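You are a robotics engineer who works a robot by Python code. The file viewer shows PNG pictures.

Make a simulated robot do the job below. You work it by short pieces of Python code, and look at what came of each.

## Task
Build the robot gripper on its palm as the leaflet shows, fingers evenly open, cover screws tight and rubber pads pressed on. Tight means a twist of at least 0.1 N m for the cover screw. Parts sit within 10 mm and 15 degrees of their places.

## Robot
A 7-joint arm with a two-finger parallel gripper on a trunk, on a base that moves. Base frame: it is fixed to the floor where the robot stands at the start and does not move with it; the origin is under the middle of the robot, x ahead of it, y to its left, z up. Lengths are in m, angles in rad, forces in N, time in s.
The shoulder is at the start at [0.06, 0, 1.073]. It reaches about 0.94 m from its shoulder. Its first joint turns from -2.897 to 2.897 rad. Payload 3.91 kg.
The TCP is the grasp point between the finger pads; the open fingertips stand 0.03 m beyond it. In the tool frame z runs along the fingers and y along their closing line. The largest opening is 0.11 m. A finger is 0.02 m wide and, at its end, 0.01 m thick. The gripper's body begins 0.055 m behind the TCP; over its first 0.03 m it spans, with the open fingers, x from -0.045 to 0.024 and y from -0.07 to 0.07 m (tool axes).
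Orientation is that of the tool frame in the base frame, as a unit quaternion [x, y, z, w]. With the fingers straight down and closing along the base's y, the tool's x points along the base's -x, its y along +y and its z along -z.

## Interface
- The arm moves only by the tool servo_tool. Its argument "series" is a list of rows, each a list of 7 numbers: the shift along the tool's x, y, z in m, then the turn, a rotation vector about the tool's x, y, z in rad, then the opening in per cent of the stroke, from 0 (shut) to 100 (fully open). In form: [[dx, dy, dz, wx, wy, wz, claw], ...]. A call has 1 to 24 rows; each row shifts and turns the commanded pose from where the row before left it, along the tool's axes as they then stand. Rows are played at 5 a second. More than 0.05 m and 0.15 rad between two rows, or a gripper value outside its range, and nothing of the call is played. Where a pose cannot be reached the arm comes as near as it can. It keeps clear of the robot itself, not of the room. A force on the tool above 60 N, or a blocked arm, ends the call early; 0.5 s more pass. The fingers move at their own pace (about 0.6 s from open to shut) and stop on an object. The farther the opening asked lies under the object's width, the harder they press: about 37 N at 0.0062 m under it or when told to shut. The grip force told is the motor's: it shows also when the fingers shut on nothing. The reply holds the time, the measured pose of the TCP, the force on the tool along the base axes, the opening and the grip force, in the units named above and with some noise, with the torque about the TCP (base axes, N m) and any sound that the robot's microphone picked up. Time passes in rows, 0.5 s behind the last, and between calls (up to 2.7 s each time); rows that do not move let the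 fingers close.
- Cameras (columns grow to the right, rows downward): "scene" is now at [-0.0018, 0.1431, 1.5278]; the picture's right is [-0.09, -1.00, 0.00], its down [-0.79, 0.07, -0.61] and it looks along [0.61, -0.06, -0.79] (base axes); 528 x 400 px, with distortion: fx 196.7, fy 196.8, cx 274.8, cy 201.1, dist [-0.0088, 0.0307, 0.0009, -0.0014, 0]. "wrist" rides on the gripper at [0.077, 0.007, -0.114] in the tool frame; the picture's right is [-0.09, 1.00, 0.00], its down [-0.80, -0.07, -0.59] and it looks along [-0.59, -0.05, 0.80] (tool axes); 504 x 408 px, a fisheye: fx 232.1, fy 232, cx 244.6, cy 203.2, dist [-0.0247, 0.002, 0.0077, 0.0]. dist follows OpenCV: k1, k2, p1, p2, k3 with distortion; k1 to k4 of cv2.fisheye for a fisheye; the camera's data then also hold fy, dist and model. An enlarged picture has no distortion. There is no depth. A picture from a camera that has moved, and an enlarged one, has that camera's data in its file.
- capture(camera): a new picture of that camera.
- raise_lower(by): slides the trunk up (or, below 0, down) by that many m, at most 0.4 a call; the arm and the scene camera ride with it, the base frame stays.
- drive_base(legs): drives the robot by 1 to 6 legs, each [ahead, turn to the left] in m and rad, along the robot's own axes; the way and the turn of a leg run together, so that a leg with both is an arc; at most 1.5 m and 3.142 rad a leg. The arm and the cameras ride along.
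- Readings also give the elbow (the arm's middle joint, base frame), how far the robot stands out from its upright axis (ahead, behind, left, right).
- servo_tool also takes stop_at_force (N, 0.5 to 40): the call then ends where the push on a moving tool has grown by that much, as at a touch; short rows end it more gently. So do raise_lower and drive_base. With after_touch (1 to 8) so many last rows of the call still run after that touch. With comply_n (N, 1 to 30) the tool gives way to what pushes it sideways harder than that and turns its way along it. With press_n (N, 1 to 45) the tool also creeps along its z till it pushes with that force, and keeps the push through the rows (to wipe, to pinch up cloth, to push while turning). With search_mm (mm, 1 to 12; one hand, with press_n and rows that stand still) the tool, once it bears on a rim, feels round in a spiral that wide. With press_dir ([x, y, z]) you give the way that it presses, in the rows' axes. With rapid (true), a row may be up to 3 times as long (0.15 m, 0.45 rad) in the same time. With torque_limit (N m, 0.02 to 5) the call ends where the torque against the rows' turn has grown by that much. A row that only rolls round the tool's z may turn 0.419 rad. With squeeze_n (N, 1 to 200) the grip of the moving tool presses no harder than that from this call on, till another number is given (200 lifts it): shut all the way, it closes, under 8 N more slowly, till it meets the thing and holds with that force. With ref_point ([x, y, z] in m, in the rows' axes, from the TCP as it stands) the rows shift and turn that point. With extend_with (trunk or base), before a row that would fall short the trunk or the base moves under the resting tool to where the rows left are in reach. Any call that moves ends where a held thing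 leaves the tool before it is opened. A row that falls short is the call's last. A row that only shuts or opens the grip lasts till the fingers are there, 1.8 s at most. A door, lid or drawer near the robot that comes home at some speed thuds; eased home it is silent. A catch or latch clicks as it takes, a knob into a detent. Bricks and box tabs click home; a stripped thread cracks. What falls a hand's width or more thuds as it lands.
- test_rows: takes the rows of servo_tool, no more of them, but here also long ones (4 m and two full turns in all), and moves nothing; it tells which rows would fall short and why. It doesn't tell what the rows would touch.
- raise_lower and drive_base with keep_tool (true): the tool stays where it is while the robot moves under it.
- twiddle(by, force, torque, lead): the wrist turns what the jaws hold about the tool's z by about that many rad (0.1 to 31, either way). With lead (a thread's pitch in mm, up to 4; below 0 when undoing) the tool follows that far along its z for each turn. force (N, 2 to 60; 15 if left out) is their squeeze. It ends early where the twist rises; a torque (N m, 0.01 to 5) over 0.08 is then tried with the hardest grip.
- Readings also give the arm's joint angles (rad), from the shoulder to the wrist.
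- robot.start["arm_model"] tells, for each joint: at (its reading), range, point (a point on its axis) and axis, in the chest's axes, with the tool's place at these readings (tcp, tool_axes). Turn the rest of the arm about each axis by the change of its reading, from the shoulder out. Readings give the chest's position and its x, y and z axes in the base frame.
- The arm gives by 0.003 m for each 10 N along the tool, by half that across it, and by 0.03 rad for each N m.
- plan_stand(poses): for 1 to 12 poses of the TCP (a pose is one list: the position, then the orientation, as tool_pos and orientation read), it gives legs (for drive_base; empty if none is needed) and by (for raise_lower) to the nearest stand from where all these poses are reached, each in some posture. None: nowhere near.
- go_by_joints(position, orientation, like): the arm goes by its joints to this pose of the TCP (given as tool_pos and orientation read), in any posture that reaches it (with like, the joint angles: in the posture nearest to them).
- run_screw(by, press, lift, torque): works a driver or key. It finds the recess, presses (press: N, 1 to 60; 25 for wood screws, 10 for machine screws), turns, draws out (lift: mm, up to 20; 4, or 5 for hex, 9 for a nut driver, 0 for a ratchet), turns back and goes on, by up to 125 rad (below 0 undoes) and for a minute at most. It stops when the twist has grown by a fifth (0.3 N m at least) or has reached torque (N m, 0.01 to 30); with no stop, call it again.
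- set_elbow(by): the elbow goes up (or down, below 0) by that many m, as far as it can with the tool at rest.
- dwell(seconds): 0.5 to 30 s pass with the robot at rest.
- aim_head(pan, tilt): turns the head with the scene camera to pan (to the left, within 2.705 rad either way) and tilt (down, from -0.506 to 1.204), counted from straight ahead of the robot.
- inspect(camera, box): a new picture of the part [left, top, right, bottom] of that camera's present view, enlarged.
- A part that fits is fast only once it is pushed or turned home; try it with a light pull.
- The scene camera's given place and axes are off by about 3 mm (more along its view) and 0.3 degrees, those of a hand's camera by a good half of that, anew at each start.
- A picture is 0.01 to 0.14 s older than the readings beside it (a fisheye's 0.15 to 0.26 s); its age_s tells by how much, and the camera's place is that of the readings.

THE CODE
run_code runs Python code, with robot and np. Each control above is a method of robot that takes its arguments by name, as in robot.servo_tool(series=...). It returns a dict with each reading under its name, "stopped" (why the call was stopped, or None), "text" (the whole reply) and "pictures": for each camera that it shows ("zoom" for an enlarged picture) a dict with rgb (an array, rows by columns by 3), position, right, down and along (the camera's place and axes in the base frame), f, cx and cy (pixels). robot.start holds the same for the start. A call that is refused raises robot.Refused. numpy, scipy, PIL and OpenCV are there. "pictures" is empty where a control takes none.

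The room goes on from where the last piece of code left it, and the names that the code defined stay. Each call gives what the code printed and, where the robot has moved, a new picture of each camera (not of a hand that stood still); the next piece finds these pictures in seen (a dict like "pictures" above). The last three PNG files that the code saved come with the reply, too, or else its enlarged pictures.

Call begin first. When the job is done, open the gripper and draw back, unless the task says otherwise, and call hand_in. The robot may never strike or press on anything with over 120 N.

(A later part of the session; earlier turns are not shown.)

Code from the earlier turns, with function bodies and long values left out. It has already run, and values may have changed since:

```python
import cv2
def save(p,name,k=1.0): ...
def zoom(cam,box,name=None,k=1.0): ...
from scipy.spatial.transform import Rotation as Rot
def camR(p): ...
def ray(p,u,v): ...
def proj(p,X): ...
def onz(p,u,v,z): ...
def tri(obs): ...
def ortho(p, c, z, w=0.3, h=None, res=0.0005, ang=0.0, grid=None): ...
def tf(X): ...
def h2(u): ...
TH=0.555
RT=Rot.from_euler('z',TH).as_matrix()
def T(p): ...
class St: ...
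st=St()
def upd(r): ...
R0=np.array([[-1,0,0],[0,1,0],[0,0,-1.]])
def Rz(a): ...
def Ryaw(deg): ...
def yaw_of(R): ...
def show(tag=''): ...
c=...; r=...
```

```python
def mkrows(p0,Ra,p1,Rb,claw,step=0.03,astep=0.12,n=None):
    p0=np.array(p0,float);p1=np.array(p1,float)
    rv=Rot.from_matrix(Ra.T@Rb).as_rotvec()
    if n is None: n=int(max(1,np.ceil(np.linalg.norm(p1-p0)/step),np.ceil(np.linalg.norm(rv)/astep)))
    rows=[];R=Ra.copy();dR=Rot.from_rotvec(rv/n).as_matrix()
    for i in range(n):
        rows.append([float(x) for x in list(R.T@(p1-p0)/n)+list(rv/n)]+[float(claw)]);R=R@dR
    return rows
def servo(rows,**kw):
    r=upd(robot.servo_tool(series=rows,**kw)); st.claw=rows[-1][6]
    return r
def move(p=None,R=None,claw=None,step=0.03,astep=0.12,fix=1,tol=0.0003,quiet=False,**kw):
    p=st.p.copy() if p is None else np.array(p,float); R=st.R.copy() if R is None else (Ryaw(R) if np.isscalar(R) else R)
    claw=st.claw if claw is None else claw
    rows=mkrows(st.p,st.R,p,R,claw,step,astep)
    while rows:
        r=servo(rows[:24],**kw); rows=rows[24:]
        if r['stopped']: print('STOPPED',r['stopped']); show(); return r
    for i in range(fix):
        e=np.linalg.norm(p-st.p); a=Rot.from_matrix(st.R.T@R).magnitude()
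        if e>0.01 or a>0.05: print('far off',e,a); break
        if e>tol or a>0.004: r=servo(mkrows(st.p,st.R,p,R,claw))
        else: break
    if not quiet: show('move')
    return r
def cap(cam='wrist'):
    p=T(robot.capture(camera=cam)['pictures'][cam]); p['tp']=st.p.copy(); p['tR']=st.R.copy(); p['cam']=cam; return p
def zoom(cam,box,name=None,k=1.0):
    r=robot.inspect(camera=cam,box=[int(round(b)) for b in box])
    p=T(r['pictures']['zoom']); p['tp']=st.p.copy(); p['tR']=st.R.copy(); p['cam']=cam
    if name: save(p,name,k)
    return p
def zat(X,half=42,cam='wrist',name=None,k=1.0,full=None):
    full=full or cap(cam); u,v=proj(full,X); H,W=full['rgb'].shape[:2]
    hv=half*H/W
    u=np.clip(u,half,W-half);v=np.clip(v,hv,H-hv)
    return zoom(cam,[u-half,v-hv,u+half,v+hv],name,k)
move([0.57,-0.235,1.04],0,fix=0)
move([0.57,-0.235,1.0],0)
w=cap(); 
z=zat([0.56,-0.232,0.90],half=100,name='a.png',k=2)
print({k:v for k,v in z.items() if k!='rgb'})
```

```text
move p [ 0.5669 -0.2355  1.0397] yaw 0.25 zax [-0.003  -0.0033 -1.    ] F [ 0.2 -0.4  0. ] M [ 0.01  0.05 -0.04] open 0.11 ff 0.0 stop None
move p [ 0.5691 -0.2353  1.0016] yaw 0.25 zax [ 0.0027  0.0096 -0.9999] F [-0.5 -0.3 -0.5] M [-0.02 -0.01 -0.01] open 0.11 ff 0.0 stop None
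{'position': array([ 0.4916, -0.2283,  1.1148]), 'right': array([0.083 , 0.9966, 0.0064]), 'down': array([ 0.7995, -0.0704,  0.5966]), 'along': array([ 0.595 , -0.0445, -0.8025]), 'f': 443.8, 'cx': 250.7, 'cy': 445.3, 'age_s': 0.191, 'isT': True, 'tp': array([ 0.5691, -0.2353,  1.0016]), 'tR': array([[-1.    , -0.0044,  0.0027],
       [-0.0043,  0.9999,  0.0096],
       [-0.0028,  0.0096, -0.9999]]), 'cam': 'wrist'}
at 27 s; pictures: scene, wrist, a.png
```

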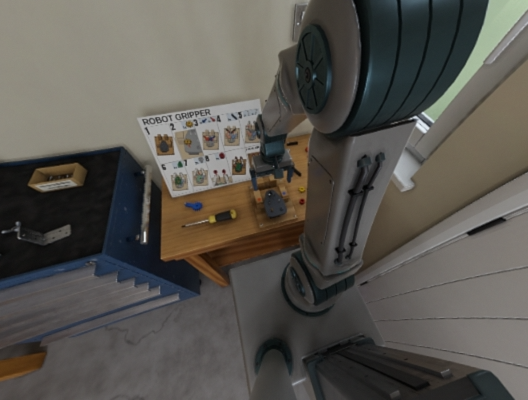

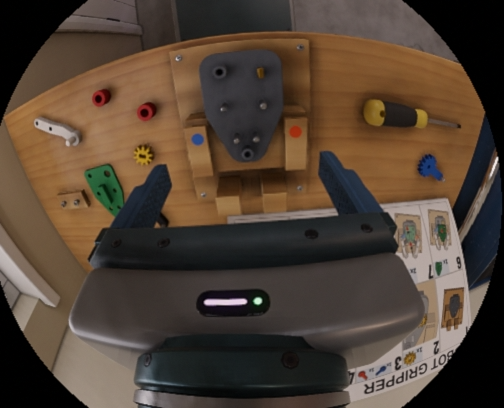

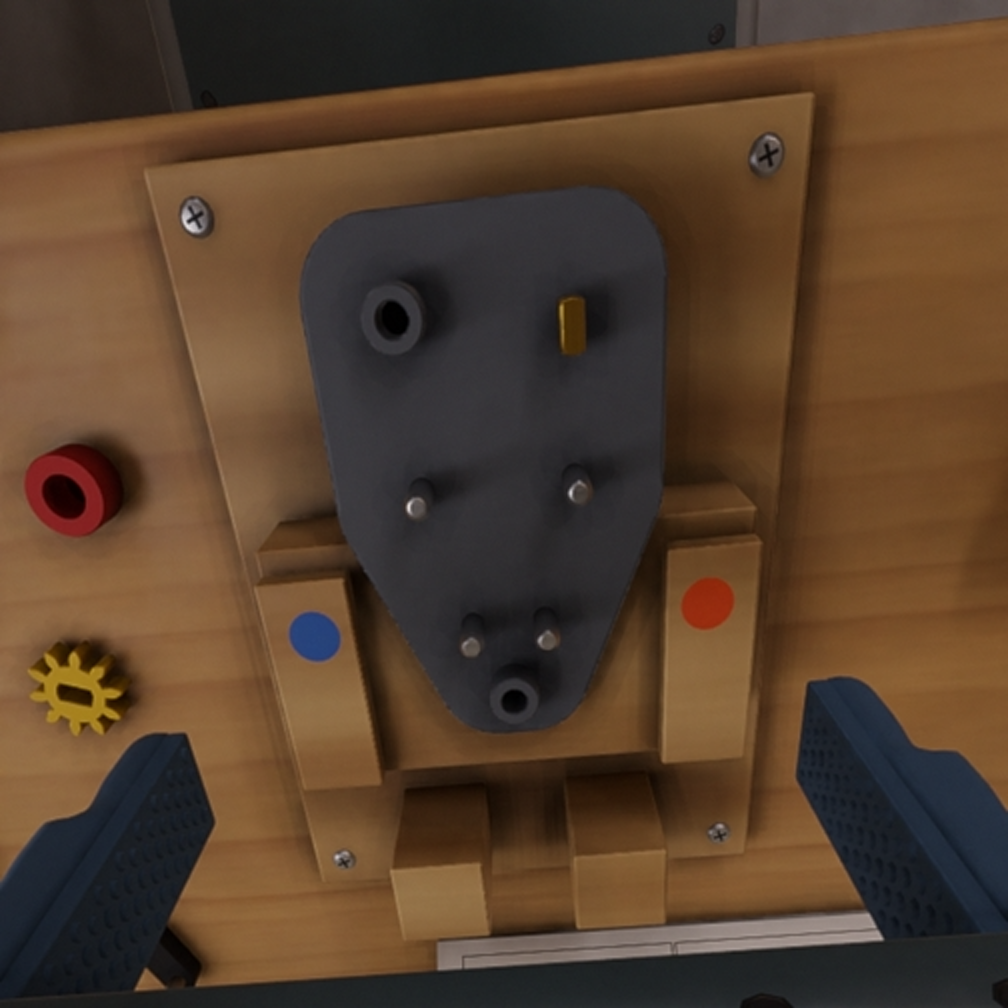

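```python
def step(dT,n=1,rvT=(0,0,0),**kw):
    d=st.R.T@np.array(dT,float)/n; w=st.R.T@np.array(rvT,float)/n
    return servo([[float(x) for x in list(d)+list(w)]+[float(st.claw)]]*n,**kw)
def rep(p0,Ra): print(np.round((st.p-p0)*1000,2),np.round(Rot.from_matrix(st.R@Ra.T).as_rotvec()*1000,1),st.q,st.r['time'])
p0=st.p.copy();Ra=st.R.copy()
for i in range(2): step([0,0,0]); rep(p0,Ra)
print('x')
for i in range(5): step([0.0005,0,0]); rep(p0,Ra)
for i in range(5): step([-0.0005,0,0]); rep(p0,Ra)
print('y')
for i in range(5): step([0,0.0005,0]); rep(p0,Ra)
for i in range(5): step([0,-0.0005,0]); rep(p0,Ra)
print('z')
for i in range(4): step([0,0,-0.002]); rep(p0,Ra)
for i in range(4): step([0,0,0.002]); rep(p0,Ra)
```

```text
[-0.05 -0.08 -0.2 ] [0. 0. 0.] [-0.117, 0.103, -0.091, 2.332, 0.026, 0.705, 0.009] 27.2
[ 0.   0.  -0.2] [0. 0. 0.] [-0.117, 0.103, -0.091, 2.332, 0.026, 0.705, 0.009] 27.5
x
[ 1.    0.67 -1.3 ] [0. 0. 0.] [-0.115, 0.105, -0.091, 2.33, 0.026, 0.705, 0.005] 28.0
[0.71 0.38 0.  ] [0. 0. 0.] [-0.115, 0.103, -0.093, 2.328, 0.026, 0.709, 0.005] 28.4
[ 1.7  -1.05  0.4 ] [0. 0. 0.] [-0.115, 0.105, -0.093, 2.327, 0.026, 0.709, 0.005] 28.8
[3.79 1.18 1.1 ] [0. 0. 0.] [-0.117, 0.106, -0.091, 2.323, 0.026, 0.71, 0.007] 29.5
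[ 4.13 -0.56  2.4 ] [0. 0. 0.] [-0.115, 0.108, -0.091, 2.32, 0.026, 0.712, 0.005] 30.1
[2.77 0.29 1.  ] [0. 0. 0.] [-0.115, 0.106, -0.091, 2.321, 0.026, 0.71, 0.005] 30.5
[2.73 0.42 1.  ] [0. 0. 0.] [-0.115, 0.106, -0.091, 2.321, 0.026, 0.71, 0.007] 30.8
[ 3.02  1.07 -0.1 ] [0. 0. 0.] [-0.117, 0.106, -0.091, 2.327, 0.026, 0.707, 0.007] 31.2
[ 1.33 -0.71  0.5 ] [0. 0. 0.] [-0.115, 0.106, -0.091, 2.327, 0.026, 0.707, 0.005] 31.8
[ 1.33 -0.71  0.5 ] [0. 0. 0.] [-0.115, 0.106, -0.093, 2.327, 0.026, 0.707, 0.005] 32.1
y
[ 0.47  0.76 -0.7 ] [0. 0. 0.] [-0.117, 0.105, -0.091, 2.328, 0.026, 0.705, 0.009] 32.8
[ 0.44  0.9  -0.7 ] [0. 0. 0.] [-0.117, 0.105, -0.091, 2.328, 0.026, 0.705, 0.009] 33.0
[ 1.49  1.08 -0.1 ] [0. 0. 0.] [-0.119, 0.105, -0.089, 2.328, 0.026, 0.705, 0.012] 33.5
[ 1.49  1.08 -0.1 ] [0. 0. 0.] [-0.119, 0.105, -0.089, 2.328, 0.026, 0.705, 0.012] 33.8
[1.47 1.8  0.7 ] [0. 0. 0.] [-0.119, 0.103, -0.089, 2.327, 0.026, 0.709, 0.012] 34.2
[1.52 1.88 0.8 ] [0. 0. 0.] [-0.119, 0.103, -0.089, 2.327, 0.026, 0.709, 0.012] 34.5
[1.52 1.88 0.8 ] [0. 0. 0.] [-0.119, 0.103, -0.089, 2.327, 0.026, 0.709, 0.012] 34.8
[2.16 1.96 0.8 ] [0. 0. 0.] [-0.117, 0.103, -0.089, 2.328, 0.026, 0.709, 0.01] 35.3
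[2.1  1.87 0.8 ] [0. 0. 0.] [-0.117, 0.103, -0.089, 2.328, 0.026, 0.709, 0.01] 35.6
[2.16 1.96 0.8 ] [0. 0. 0.] [-0.117, 0.103, -0.089, 2.328, 0.026, 0.709, 0.01] 35.9
z
[ 1.59  0.66 -1.6 ] [0. 0. 0.] [-0.115, 0.106, -0.091, 2.33, 0.026, 0.703, 0.007] 36.5
[ 1.82  1.23 -3.4 ] [0. 0. 0.] [-0.115, 0.11, -0.091, 2.332, 0.028, 0.696, 0.007] 37.0
[ 1.28  0.74 -5.9 ] [0. 0. 0.] [-0.115, 0.115, -0.091, 2.335, 0.028, 0.689, 0.005] 37.5
[ 1.29  0.38 -7.3 ] [0. 0. 0.] [-0.115, 0.119, -0.089, 2.337, 0.028, 0.684, 0.005] 38.1
[ 0.37  0.59 -5.7 ] [0. 0. 0.] [-0.115, 0.115, -0.089, 2.335, 0.028, 0.688, 0.005] 38.7
[ 0.25  0.79 -4.1 ] [0. 0. 0.] [-0.117, 0.11, -0.089, 2.335, 0.026, 0.695, 0.009] 39.3
[ 0.93  0.36 -2.2 ] [0. 0. 0.] [-0.117, 0.108, -0.089, 2.33, 0.026, 0.702, 0.009] 39.7
[1.53 1.52 0.  ] [0. 0. 0.] [-0.117, 0.105, -0.089, 2.328, 0.026, 0.705, 0.009] 40.3
at 40 s; pictures: scene, wrist
```

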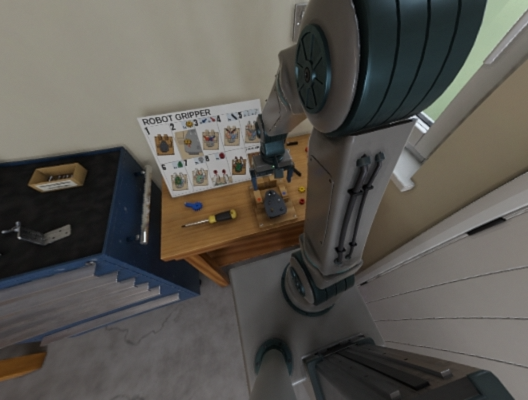

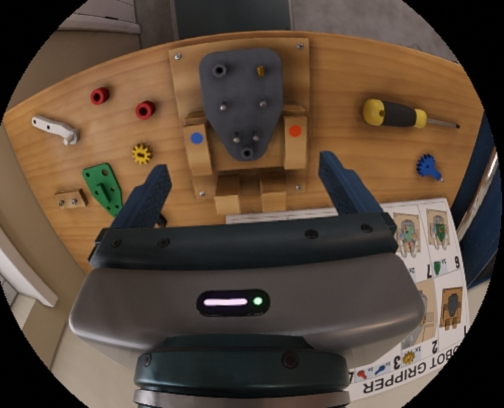

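```python
def blob(p,kind,near=None):
    a=np.asarray(p['rgb']).astype(float)
    r,g,b=a[...,0],a[...,1],a[...,2]
    if kind=='blue': s=(b-r)/(a.sum(2)+1); thr=0.08
    if kind=='red': s=(r-1.0*g-0*b)/(a.sum(2)+1); thr=0.33
    m=(s>thr).astype(np.uint8)
    n,lab,stats,cen=cv2.connectedComponentsWithStats(m)
    c=[i for i in range(1,n) if stats[i,4]>60]
    if not c: return None
    i=min(c,key=lambda i:np.linalg.norm(cen[i]-near)) if near is not None else max(c,key=lambda i:stats[i,4])
    return cen[i]
RD=np.array([0.572,-0.1805,0.8995]);BD=np.array([0.572,-0.2797,0.8995])
w=cap(); u,v=proj(w,RD); box=[u-42,v-34,u+42,v+34]
ref=None
def probe():
    global ref
    z=zoom('wrist',box); c=blob(z,'red',proj(z,RD))
    if ref is None: ref=(z,onz(z,*c,0.8995),st.p.copy())
    print('read',np.round((st.p-ref[2])*1000,2),'cam',np.round((z['position']-ref[0]['position'])*1000,2),'seen',np.round((ref[1]-onz(ref[0],*c,0.8995))[:2]*1000,2),z['along'],z['right'])
    return z
z=probe(); save(z,'a.png')
for d in [[0.0005,0,0]]*4+[[-0.0005,0,0]]*4+[[0,0.0005,0]]*4+[[0,-0.0005,0]]*4:
    step(d); probe()
```

```text
read [0. 0. 0.] cam [0. 0. 0.] seen [0. 0.] [ 0.5953 -0.0415 -0.8025] [0.0831 0.9965 0.0101]
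read [-0.98 -1.39  0.3 ] cam [ 0.18 -0.47  1.3 ] seen [0.19 0.16] [ 0.594  -0.0437 -0.8032] [0.0837 0.9965 0.0075]
read [ 0.79 -1.19  0.4 ] cam [ 1.01 -1.22  0.4 ] seen [0.63 0.42] [ 0.5945 -0.0439 -0.8029] [0.083  0.9966 0.007 ]
read [ 1.19 -1.68  1.2 ] cam [ 0.47 -1.7   0.2 ] seen [ 1.25 -0.75] [ 0.5941 -0.0443 -0.8031] [0.084  0.9964 0.0072]
read [ 1.14 -1.77  1.2 ] cam [ 0.33 -1.74  0.3 ] seen [ 2.17 -0.95] [ 0.5942 -0.0444 -0.8031] [0.0842 0.9964 0.0072]
read [ 1.14 -1.77  1.3 ] cam [ 0.33 -1.74  0.3 ] seen [ 2.15 -0.94] [ 0.5942 -0.0444 -0.8031] [0.0842 0.9964 0.0072]
read [ 1.19 -1.68  1.3 ] cam [ 0.33 -1.74  0.3 ] seen [ 2.15 -0.93] [ 0.5942 -0.0444 -0.8031] [0.0841 0.9963 0.0072]
read [ 1.19 -1.68  1.3 ] cam [ 0.33 -1.74  0.3 ] seen [ 2.17 -0.93] [ 0.5942 -0.0444 -0.803 ] [0.0842 0.9964 0.0072]
read [ 0.53 -1.62  0.3 ] cam [ 1.06 -1.13  1.5 ] seen [ 2.15 -0.93] [ 0.5932 -0.0429 -0.8039] [0.0824 0.9966 0.0076]
read [ 0.58 -1.53  0.3 ] cam [ 1.06 -1.13  1.5 ] seen [ 1.24 -0.58] [ 0.5931 -0.0429 -0.8039] [0.0823 0.9965 0.0076]
read [ 0.99 -0.49  0.  ] cam [0.55 0.13 0.  ] seen [ 1.24 -0.57] [ 0.5951 -0.044  -0.8024] [0.0837 0.9964 0.0075]
read [0.08 0.89 0.6 ] cam [-0.45  0.98  1.3 ] seen [0.18 0.5 ] [ 0.5952 -0.0423 -0.8024] [0.0814 0.9966 0.0077]
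read [-0.91  1.39 -0.4 ] cam [0.45 0.54 0.1 ] seen [0.57 0.75] [ 0.594  -0.044  -0.8033] [0.083  0.9966 0.0068]
read [ 1.62  1.47 -0.5 ] cam [-0.15  1.27 -0.2 ] seen [0.92 1.75] [ 0.5945 -0.0433 -0.803 ] [0.0836 0.9964 0.0082]
read [-0.95  0.94 -0.2 ] cam [ 0.71  0.38 -1.3 ] seen [0.49 1.59] [ 0.5947 -0.0417 -0.8028] [0.0834 0.9964 0.0099]
read [ 0.96 -0.36  0.3 ] cam [1.19 0.21 0.7 ] seen [0.28 0.69] [ 0.5948 -0.0447 -0.8026] [0.0824 0.9966 0.0055]
read [ 1.84 -1.96 -0.8 ] cam [ 1.41 -0.76  0.  ] seen [1.57 0.64] [ 0.594  -0.0409 -0.8034] [0.0815 0.9966 0.0096]
at 47 s; pictures: scene, wrist, a.png
```

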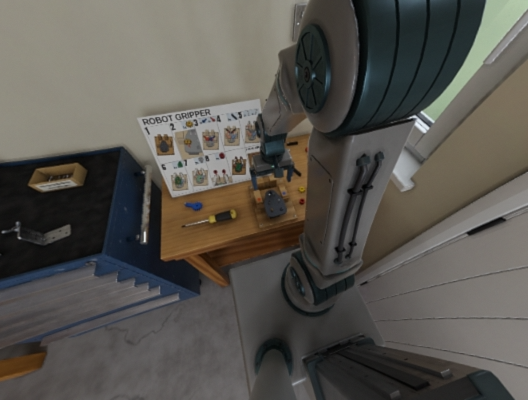

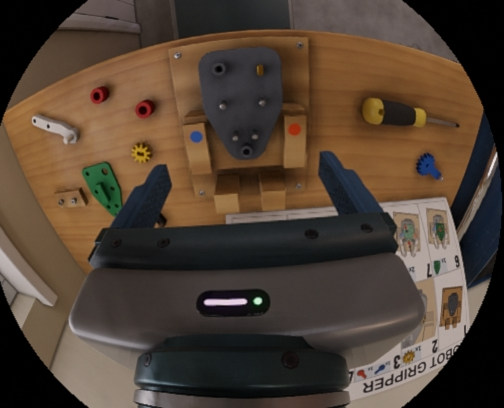

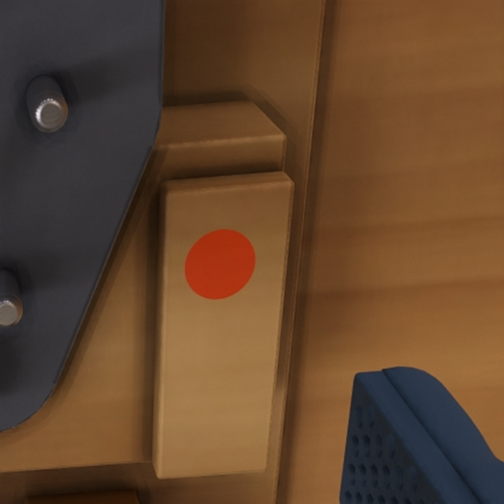

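```python
import time
t0=time.time()
views=[]
def view(Xs,half=42):
    full=cap(); return dict(full=full,z=[zat(X,half=half,full=full) for X in Xs])
C=np.array([0.56,-0.231,0.90])
for p,y in [([0.60,-0.231,0.99],0),([0.55,-0.231,0.97],0),([0.57,-0.20,0.99],45),([0.57,-0.20,0.99],90),([0.56,-0.231,1.0],0),([0.57,-0.26,0.99],-45),([0.57,-0.26,0.99],-90)]:
    move(p,y,fix=0)
    v=view([C],half=100); v['z'].append(zat([0.55,-0.231,0.91],half=50,full=v['full'])); views.append(v)
print(time.time()-t0)
def tile(ims,cols,name=None,k=1):
    ims=[np.asarray(i['rgb'] if isinstance(i,dict) else i).astype(np.uint8) for i in ims]
    H=max(i.shape[0] for i in ims);W=max(i.shape[1] for i in ims);rows=(len(ims)+cols-1)//cols
    o=np.zeros((H*rows,W*cols,3),np.uint8)
    for j,i in enumerate(ims): o[(j//cols)*H:(j//cols)*H+i.shape[0],(j%cols)*W:(j%cols)*W+i.shape[1]]=i
    if name: save(o,name,k)
    return o
tile([v['z'][0] for v in views],4,'a.png')
tile([v['z'][1] for v in views],4,'b.png');
```

```text
move p [ 0.5982 -0.2289  0.9891] yaw -0.36 zax [ 0.0014 -0.0025 -1.    ] F [ 0.3 -0.2  0. ] M [ 0.01 -0.03 -0.02] open 0.11 ff 0.1 stop None
move p [ 0.549  -0.2302  0.9728] yaw 0.25 zax [ 0.0052 -0.0036 -1.    ] F [-0.1 -0.   0.2] M [-0.03  0.01  0.02] open 0.11 ff 0.1 stop None
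move p [ 0.5718 -0.2017  0.9903] yaw 44.97 zax [-0.002  -0.0002 -1.    ] F [-0.1 -0.1  0.3] M [ 0.   -0.04  0.01] open 0.11 ff 0.1 stop None
move p [ 0.5697 -0.2007  0.9901] yaw 89.89 zax [ 0.001  -0.0017 -1.    ] F [-0.2 -0.2 -0.2] M [ 0.    0.04 -0.01] open 0.11 ff 0.0 stop None
move p [ 0.56   -0.2303  0.9977] yaw -0.00 zax [-0.0066  0.006  -1.    ] F [ 0.7 -0.2 -0.6] M [-0.01  0.03 -0.05] open 0.11 ff 0.0 stop None
move p [ 0.5688 -0.2609  0.9907] yaw -44.90 zax [ 0.0059 -0.0022 -1.    ] F [-0.3  0.3  0. ] M [-0.01 -0.   -0.01] open 0.11 ff 0.1 stop None
move p [ 0.5718 -0.2599  0.9907] yaw -90.21 zax [-0.0035 -0.0019 -1.    ] F [-0.3  1.1 -0.3] M [-0.    0.01  0.01] open 0.11 ff 0.0 stop None
35.56355619430542
at 58 s; pictures: scene, wrist
```

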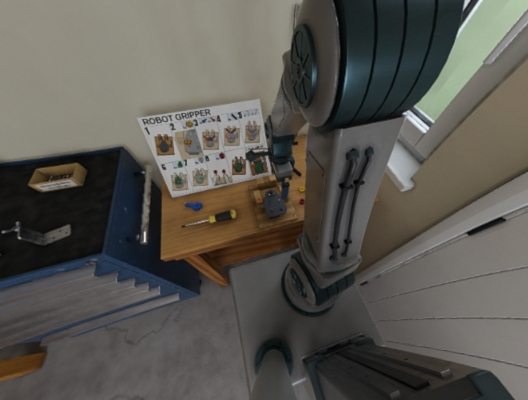

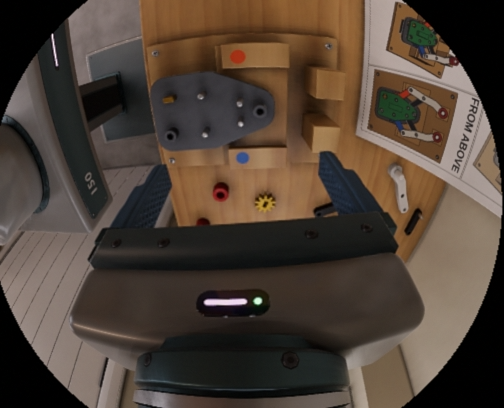

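View /workdir/runs/start0/a.png

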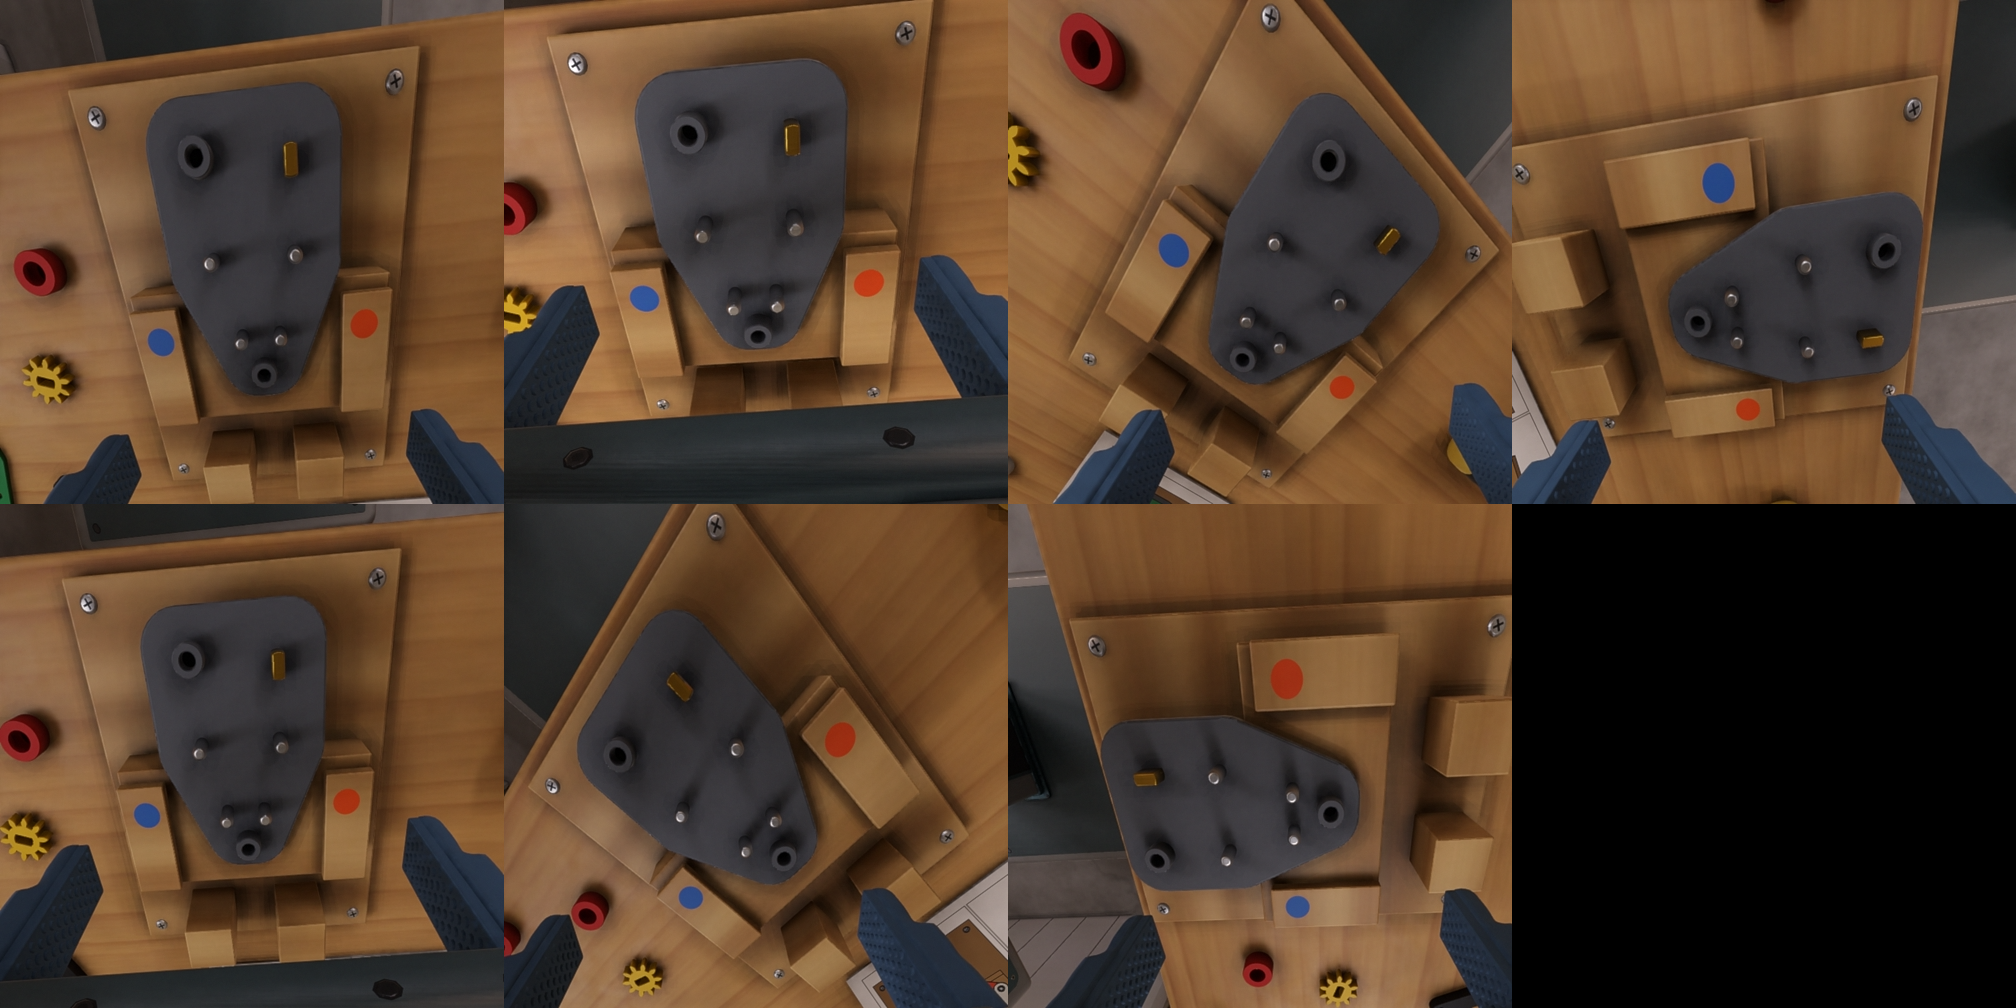

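View /workdir/runs/start0/b.png

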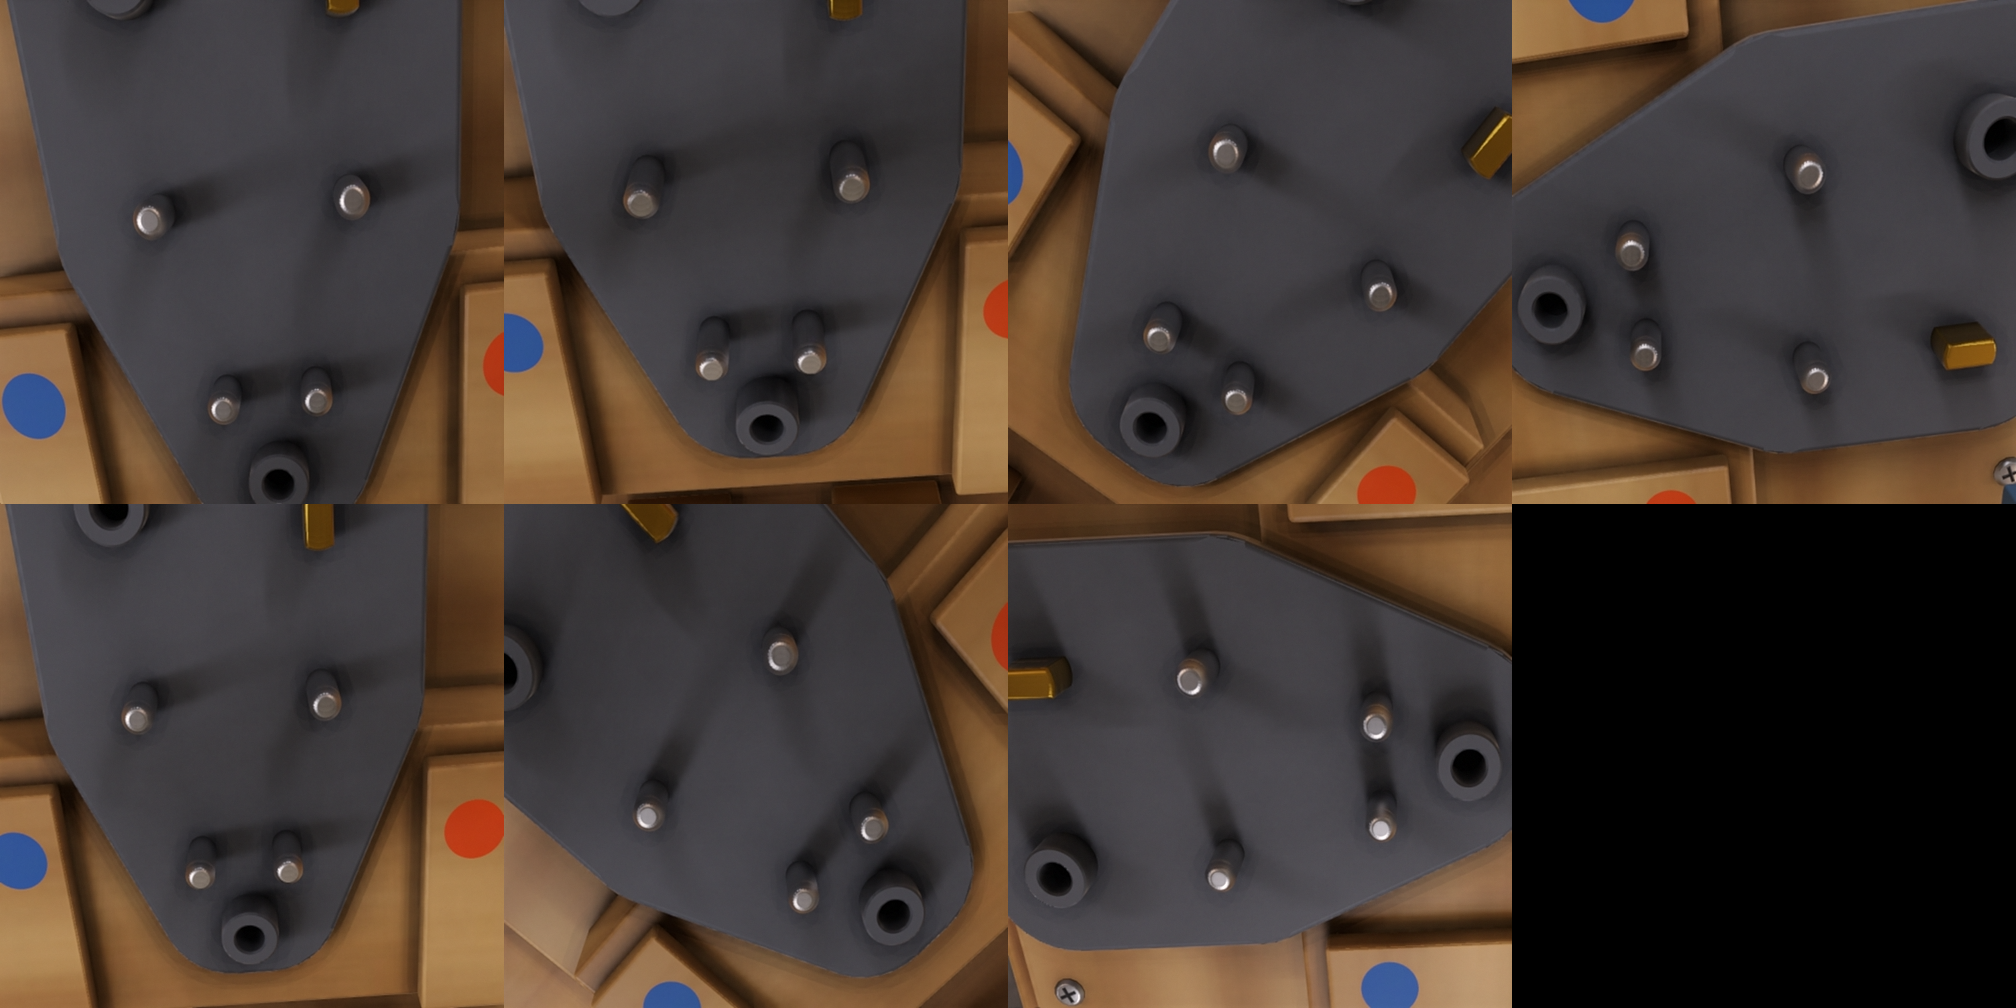

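```python
from scipy.optimize import least_squares
names='sFL sFR sBL sBR rd bd bossF bossB pinR pinB pL2 pR2 shaft'.split()
L0=[[(394,80),(96,117),(370,454),(183,468),(364,323),(161,342),(194,156),(264,375),(296,255),(210,263),(281,340),(241,343),(291,159)],
[(905,33),(576,63),(873,392),(663,404),(869,283),(644,298),(688,134),(758,336),(796,229),(702,236),(777,307),(734,309),(792,140)],
[(1473,254),(1270,16),(1266,473),(1089,358),(1342,387),(1174,250),(1328,161),(1242,359),(1339,302),(1274,243),(1279,348),(1246,321),(1388,241)],
[(1889,390),(1913,109),(1609,423),(1521,173),(1748,409),(1718,183),(1886,251),(1697,323),(1808,352),(1805,266),(1737,342),(1731,299),(1873,341)],
[(377,578),(88,603),(352,912),(162,924),(346,801),(147,815),(187,661),(248,849),(282,747),(199,753),(265,820),(226,823),(279,666)],
[(716,525),(552,786),(947,836),(779,973),(840,739),(690,897),(617,756),(784,859),(737,749),(680,816),(776,821),(745,852),(680,687)],
[(1095,646),(1163,909),(1497,625),None,(1287,678),(1297,906),(1157,860),(1331,814),(1214,777),(1226,861),(1292,797),(1294,840),(1145,779)]]
n1='pinR pinB pL2 pR2 bossB'.split()
L1=[[(353,200),(149,220),(316,399),(223,409),(278,482)],[(852,186),(641,202),(810,361),(711,367),(767,425)],[(1380,294),(1226,153),(1236,401),(1158,338),(1150,427)],[(1815,379),(1809,175),(1644,355),(1631,252),(1551,309)],[(326,705),(136,719),(289,870),(200,877),(249,938)],[(782,655),(648,816),(873,827),(803,900),(893,915)],[(1190,679),(1219,879),(1375,726),(1381,829),(1469,767)]]
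obs=[]
for i in range(7):
    ox,oy=(i%4)*504,(i//4)*504
    for nm,q in zip(names,L0[i]):
        if q is None or nm in n1: continue
        u,v=q[0]-ox,q[1]-oy
        if nm in('rd','bd'):
            c=blob(views[i]['z'][0],'red' if nm=='rd' else 'blue',np.array([u,v])); print(nm,np.round(c-[u,v],1),end=' '); u,v=c
        obs.append((i,0,nm,u,v))
    for nm,q in zip(n1,L1[i]): obs.append((i,1,nm,q[0]-ox,q[1]-oy))
print()
for v in views:
    p=v['full']; print(p['tR'].T@(p['position']-p['tp']), Rot.from_matrix(p['tR'].T@camR(p)).as_rotvec(), np.abs(p['position']-v['z'][0]['position']).max())
def corr(p,w,t):
    q=dict(p);R=camR(p);Rn=R@Rot.from_rotvec(w).as_matrix()
    q['position']=p['position']+R@t;q['right'],q['down'],q['along']=Rn.T;return q
X0=np.array([tri([(views[i]['z'][j],u,v) for i,j,n,u,v in obs if n==nm])[0] for nm in names])
def res(x):
    he=x[:6];pv=x[6:48].reshape(7,6);X=x[48:].reshape(-1,3);o=[]
    for i,j,n,u,v in obs:
        q=corr(views[i]['z'][j],he[:3]+pv[i,:3],he[3:]+pv[i,3:]);o+=list((proj(q,X[names.index(n)])-[u,v])/0.5)
    return np.r_[o,he[:3]/0.003,he[3:]/0.002,(pv[:,:3]/0.0012).ravel(),(pv[:,3:]/0.0006).ravel()]
s=least_squares(res,np.r_[np.zeros(48),X0.ravel()],x_scale=1e-3)
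print('he',s.x[:6]*1000);print(s.x[6:48].reshape(7,6)*1000)
LM=dict(zip(names,s.x[48:].reshape(-1,3)))
for n in names: print(n,np.round(LM[n]*1000,2))
print('rms px',np.sqrt(np.mean((s.fun[:2*len(obs)]*0.5)**2)))
```

```text
rd [-0.2  0.2] bd [-0.4 -0.1] rd [-0.5 -0.4] bd [0.  0.1] rd [-0.4 -0.1] bd [-0.6  0.1] rd [-0.4  0. ] bd [ 0.1 -0.4] rd [0.1 0. ] bd [-0.4  0.2] rd [-0.3  0.2] bd [0.4 0.3] rd [-0.6  0.6] bd [0.2 0.4] 
[ 0.0765  0.0073 -0.1146] [-0.4821 -0.5264  1.5932] 0.0
[ 0.0777  0.0072 -0.1147] [-0.481  -0.5259  1.5945] 0.0
[ 0.0777  0.0062 -0.1142] [-0.4814 -0.526   1.5967] 0.0
[ 0.0753  0.0073 -0.1146] [-0.4832 -0.525   1.5982] 0.0
[ 0.0771  0.0049 -0.1131] [-0.4836 -0.5278  1.5969] 0.0
[ 0.0781  0.0088 -0.1135] [-0.481  -0.5273  1.5954] 0.0
[ 0.0771  0.0056 -0.1143] [-0.4792 -0.5264  1.599 ] 0.0
he [-11.2406   1.6734  -1.4455   0.6189  -1.194   -0.626 ]
[[  2.153   -3.2132   4.8183  -0.4      0.9612  -0.3924]
 [ -4.7404  -2.7998   5.7953   0.0224   1.1109   0.1747]
 [ -1.0208  -4.1919   4.891   -0.401   -0.5429   0.4175]
 [  2.668  -13.2207  19.7296   0.0116  -1.4332   0.5096]
 [ -2.1109   3.2036  -2.1936   2.3767   1.0356  -1.6747]
 [  0.756    9.0016 -15.581   -1.456    0.1601  -1.0981]
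 [  0.4966  11.4882 -17.6909  -0.098   -1.3992   2.0071]]
sFL [ 485.51 -165.6   859.89]
sFR [ 484.1  -295.22  859.74]
sBL [ 657.86 -170.55  873.07]
sBR [ 656.85 -293.47  872.72]
rd [ 570.95 -182.43  900.03]
bd [ 569.92 -279.66  900.37]
bossF [ 504.92 -248.59  905.77]
bossB [ 586.95 -231.25  910.69]
pinR [ 539.39 -213.1   912.5 ]
pinB [ 538.89 -248.15  913.16]
pL2 [ 570.65 -222.04  914.83]
pR2 [ 570.52 -239.99  914.82]
shaft [ 509.39 -212.83  907.98]
rms px 1.16562568579581
at 58 s; pictures: none, as the robot has not moved
```

```python
r_=s.fun[:2*len(obs)].reshape(-1,2)*0.5
for o,e in zip(obs,r_):
    if np.abs(e).max()>2: print(o[:3],np.round(e,1))
for v in views: print([(z['f'],z['cx'],z['cy'],z['rgb'].shape,list(z.keys())[8:]) for z in v['z']][0], np.round(Rot.from_matrix(camR(v['full']).T@camR(v['z'][0])).as_rotvec(),4),np.round(Rot.from_matrix(camR(v['full']).T@camR(v['z'][1])).as_rotvec(),4))
for nm in names:
    X,e=tri([(views[i]['z'][j],u,v) for i,j,n,u,v in obs if n==nm]);print(nm,np.round(X*1000,1),np.round(e*1000,1))
```

```text
(1, 0, 'sBL') [-2.1  1.8]
(3, 0, 'sFL') [-4.   1.2]
(3, 0, 'sFR') [2.3 0.3]
(3, 0, 'sBR') [ 1.8 -2.9]
(3, 0, 'rd') [-2.1 -0.1]
(3, 0, 'bd') [ 2.7 -1.4]
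(3, 0, 'shaft') [-2.6  1.4]
(3, 1, 'pinR') [-3.   1.2]
(5, 0, 'sFL') [-2.9 -0.9]
(5, 0, 'sBR') [ 2.1 -0.1]
(5, 1, 'pinR') [-2.2 -0.2]
(6, 0, 'sFR') [4.2 0.6]
(6, 0, 'sBL') [-3.  -2.8]
(6, 0, 'rd') [-2.4 -1.2]
(6, 0, 'bd') [2.4 1. ]
(6, 0, 'bossF') [2.3 1.6]
(6, 1, 'pinB') [2.5 1.4]
(404.3, 271.9, 506.2, (504, 504, 3), ['rgb', 'isT', 'tp', 'tR', 'cam']) [0. 0. 0.] [0. 0. 0.]
(480.5, 250.6, 370.9, (504, 504, 3), ['rgb', 'isT', 'tp', 'tR', 'cam']) [0. 0. 0.] [0. 0. 0.]
(419.2, 301.8, 484.1, (504, 504, 3), ['rgb', 'isT', 'tp', 'tR', 'cam']) [0. 0. 0.] [0. 0. 0.]
(413.5, 232.4, 493.7, (504, 504, 3), ['rgb', 'isT', 'tp', 'tR', 'cam']) [0. 0. 0.] [0. 0. 0.]
(456.7, 250.7, 421.9, (504, 504, 3), ['rgb', 'isT', 'tp', 'tR', 'cam']) [0. 0. 0.] [0. 0. 0.]
(419.4, 214.4, 485.1, (504, 504, 3), ['rgb', 'isT', 'tp', 'tR', 'cam']) [0. 0. 0.] [0. 0. 0.]
(419.0, 292.9, 485.4, (504, 504, 3), ['rgb', 'isT', 'tp', 'tR', 'cam']) [0. 0. 0.] [0. 0. 0.]
sFL [ 482.9 -164.1  852.9] [0.9 0.9 0.3 3.5 3.4 4.5 3. ]
sFR [ 481.3 -297.   854.1] [1.1 1.1 1.8 2.9 2.3 2.3 6. ]
sBL [ 657.4 -170.6  870.1] [1.2 3.8 0.7 4.2 4.4 3.1 4. ]
sBR [ 658.  -295.3  866.8] [0.9 2.2 1.  6.2 4.4 2.5]
rd [ 570.2 -182.4  897.2] [0.4 1.8 0.5 2.5 3.6 2.5 1.3]
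bd [ 568.8 -280.6  898. ] [0.8 1.1 1.6 3.9 3.3 0.6 2.9]
bossF [ 503.3 -249.2  902.6] [0.5 0.7 1.4 0.7 2.9 1.6 3.9]
bossB [ 586.2 -231.8  908.7] [0.6 1.8 1.1 2.6 3.6 1.  0.3]
pinR [ 538.4 -213.4  910.1] [0.1 1.1 0.5 1.2 3.2 2.1 1.5]
pinB [ 537.8 -248.7  910.9] [0.4 0.9 1.  1.7 3.2 1.2 2.4]
pL2 [ 569.9 -222.5  912.8] [0.3 1.4 1.  2.  3.4 1.4 0.5]
pR2 [ 569.6 -240.5  912.8] [0.6 1.4 1.1 2.3 3.3 0.8 1.1]
shaft [ 508.  -213.   904.9] [0.2 0.9 0.5 1.2 2.9 2.7 2.6]
at 58 s; pictures: none, as the robot has not moved
```

```python
def warp(src,dst):
    H,W=dst['rgb'].shape[:2];uu,vv=np.meshgrid(np.arange(W),np.arange(H))
    d=np.stack([(uu-dst['cx'])/dst['f'],(vv-dst['cy'])/dst['f'],np.ones_like(uu,float)],-1).reshape(-1,3)@camR(dst).T
    q=proj(src,src['position']+d).reshape(H,W,2).astype(np.float32)
    return cv2.remap(np.asarray(src['rgb']).astype(np.uint8),q[...,0],q[...,1],cv2.INTER_CUBIC)
v=views[0];a=warp(v['full'],v['z'][0]);b=v['z'][0]['rgb']
ga=cv2.cvtColor(a,cv2.COLOR_RGB2GRAY).astype(np.float32);gb=cv2.GaussianBlur(cv2.cvtColor(np.asarray(b,np.uint8),cv2.COLOR_RGB2GRAY).astype(np.float32),(0,0),1.2)
cc,Hm=cv2.findTransformECC(gb,ga,np.eye(3,dtype=np.float32),cv2.MOTION_HOMOGRAPHY);print(cc,Hm)
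def res2(x,sh=0.003):
    he=x[:6];pv=x[6:48].reshape(7,6);k=x[48:52];X=x[52:].reshape(-1,3);o=[]
    for i,j,n,u,v in obs:
        q=corr(views[i]['z'][j],he[:3]+pv[i,:3],he[3:]+pv[i,3:]);q['fy']=q['f']*(1+k[0]+k[1]);q['f']=q['f']*(1+k[0])
        pp=proj(q,X[names.index(n)]); r2=(((pp-[q['cx'],q['cy']])/q['f'])**2).sum(); pp=pp+(pp-[q['cx'],q['cy']])*(k[2]*r2)
        o+=list((pp-[u,v])/0.5)
    return np.r_[o,he[:3]/sh,he[3:]/0.002,(pv[:,:3]/0.0012).ravel(),(pv[:,3:]/0.0006).ravel(),k/0.05]
for sh in (0.003,0.1):
    s=least_squares(res2,np.r_[np.zeros(52),X0.ravel()],x_scale=1e-3,args=(sh,))
    print('he',s.x[:6]*1000,'k',s.x[48:52]);print(np.round(s.x[6:48].reshape(7,6)*1000,1))
    print('rms px',np.sqrt(np.mean((s.fun[:2*len(obs)]*0.5)**2)))
for n,X in zip(names,s.x[52:].reshape(-1,3)): print(n,np.round(X*1000,2))
```

```text
0.9831157296903366 [[ 1.0075  0.0003 -1.6694]
 [ 0.0032  1.005  -2.0891]
 [ 0.      0.      1.    ]]
he [-2.7107  1.287  -1.8404  0.6972  0.0204  0.2378] k [ 0.0181 -0.0185  0.005  -0.    ]
[[  1.7  -3.1   5.   -0.5   0.7   0.1]
 [ -3.9  -2.5   5.8   0.    1.4  -1. ]
 [ -1.4  -3.9   4.5  -0.6  -0.6   0.4]
 [  3.2 -11.6  16.3   0.   -1.5   0.9]
 [ -1.2   3.2  -2.4   2.4   1.6  -2.2]
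 [  0.2   9.1 -15.5  -1.2   0.1  -1.2]
 [  0.9   9.1 -14.1  -0.1  -1.7   2.9]]
rms px 1.1434581928179928
he [-11.4826  23.1451 -31.2145  -1.2524  -1.1112  -0.5901] k [ 0.015  -0.0132 -0.0031 -0.    ]
[[  1.8  -2.9   5.1   0.2   0.6   0.1]
 [ -4.1  -3.    5.8  -0.9   1.7  -0.9]
 [ -1.2  -3.8   4.2  -0.5  -0.8   0.2]
 [  3.1 -11.5  16.3   0.2  -1.1   1.2]
 [ -1.    2.8  -2.5   1.8   1.5  -2.3]
 [  0.1   9.2 -14.9  -0.9   0.3  -1. ]
 [  1.3   9.2 -14.   -0.   -2.2   2.6]]
rms px 1.1481174609246638
sFL [ 483.16 -167.71  856.38]
sFR [ 486.59 -298.32  856.28]
sBL [ 653.39 -167.96  876.24]
sBR [ 657.32 -288.53  875.34]
rd [ 569.24 -182.31  900.65]
bd [ 571.75 -278.5   901.08]
bossF [ 506.04 -250.38  904.23]
bossB [ 586.52 -229.98  912.26]
pinR [ 539.17 -213.74  912.34]
pinB [ 539.96 -248.54  913.02]
pL2 [ 570.28 -221.49  915.82]
pR2 [ 570.8  -239.21  915.82]
shaft [ 509.21 -214.48  906.6 ]
at 58 s; pictures: none, as the robot has not moved
```

```python
def res3(x,views,obs,sw,stt):
    n=len(views);he=x[:6];pv=x[6:6+6*n].reshape(n,6);X=x[6+6*n:].reshape(-1,3);o=[]
    for i,j,nm,u,v in obs:
        q=corr(views[i]['z'][j],he[:3]+pv[i,:3],he[3:]+pv[i,3:]);o+=list((proj(q,X[names.index(nm)])-[u,v])/0.5)
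    return np.r_[o,he[:3]/0.003,he[3:]/0.002,(pv[:,:3]/sw).ravel(),(pv[:,3:]/stt).ravel()]
s=least_squares(res3,np.r_[np.zeros(48),X0.ravel()],x_scale=1e-3,args=(views,obs,0.02,0.003))
print('rms px',np.sqrt(np.mean((s.fun[:2*len(obs)]*0.5)**2)));print(np.round(s.x[6:48].reshape(7,6)*1000,1))
LM=dict(zip(names,s.x[48:].reshape(-1,3)))
for n in names: print(n,np.round(LM[n]*1000,2))
def settle(t=0.6):
    r=upd(robot.dwell(seconds=t)); st.Fm=RT.T@np.array(r.get('mean force',r['wrist_force'])); return r
views2=[]
for p,y in [([0.57,-0.26,0.99],-90),([0.57,-0.26,0.99],-45),([0.60,-0.231,0.99],0),([0.56,-0.231,0.97],0),([0.57,-0.20,0.99],45),([0.57,-0.20,0.99],90),([0.57,-0.231,1.01],0)]:
    move(p,y,fix=0,quiet=True); settle(1.0)
    v=view([C],half=100); v['z'].append(zat([0.55,-0.231,0.91],half=60,full=v['full'])); views2.append(v)
```

```text
rms px 0.37145996487999977
[[  4.3  -3.    7.1  -0.5   1.7   0.4]
 [ -0.7  -4.2   7.8   0.3   1.    1.4]
 [ -4.2  -7.4  12.5  -0.3  -1.3   0.6]
 [  2.8 -27.7  35.8   1.2  -1.5  -0.8]
 [ -2.1   4.1  -4.2   2.5   0.9  -1.2]
 [  0.2  17.7 -27.8  -1.9   0.4  -0.6]
 [ -4.   27.2 -32.3  -0.5  -1.6  -0.1]]
sFL [ 484.22 -165.    856.87]
sFR [ 482.5  -296.41  856.11]
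sBL [ 665.8  -167.2   856.94]
sBR [ 664.67 -298.59  856.19]
rd [ 571.77 -181.51  893.9 ]
bd [ 570.66 -281.6   893.81]
bossF [ 504.26 -249.04  903.46]
bossB [ 588.54 -231.78  903.95]
pinR [ 539.32 -213.18  908.92]
pinB [ 538.76 -248.82  909.52]
pL2 [ 571.49 -222.28  909.49]
pR2 [ 571.34 -240.69  909.41]
shaft [ 508.86 -212.93  905.69]
at 77 s; pictures: scene, wrist, 166_zoom.png, 170_zoom.png, 171_zoom.png
```

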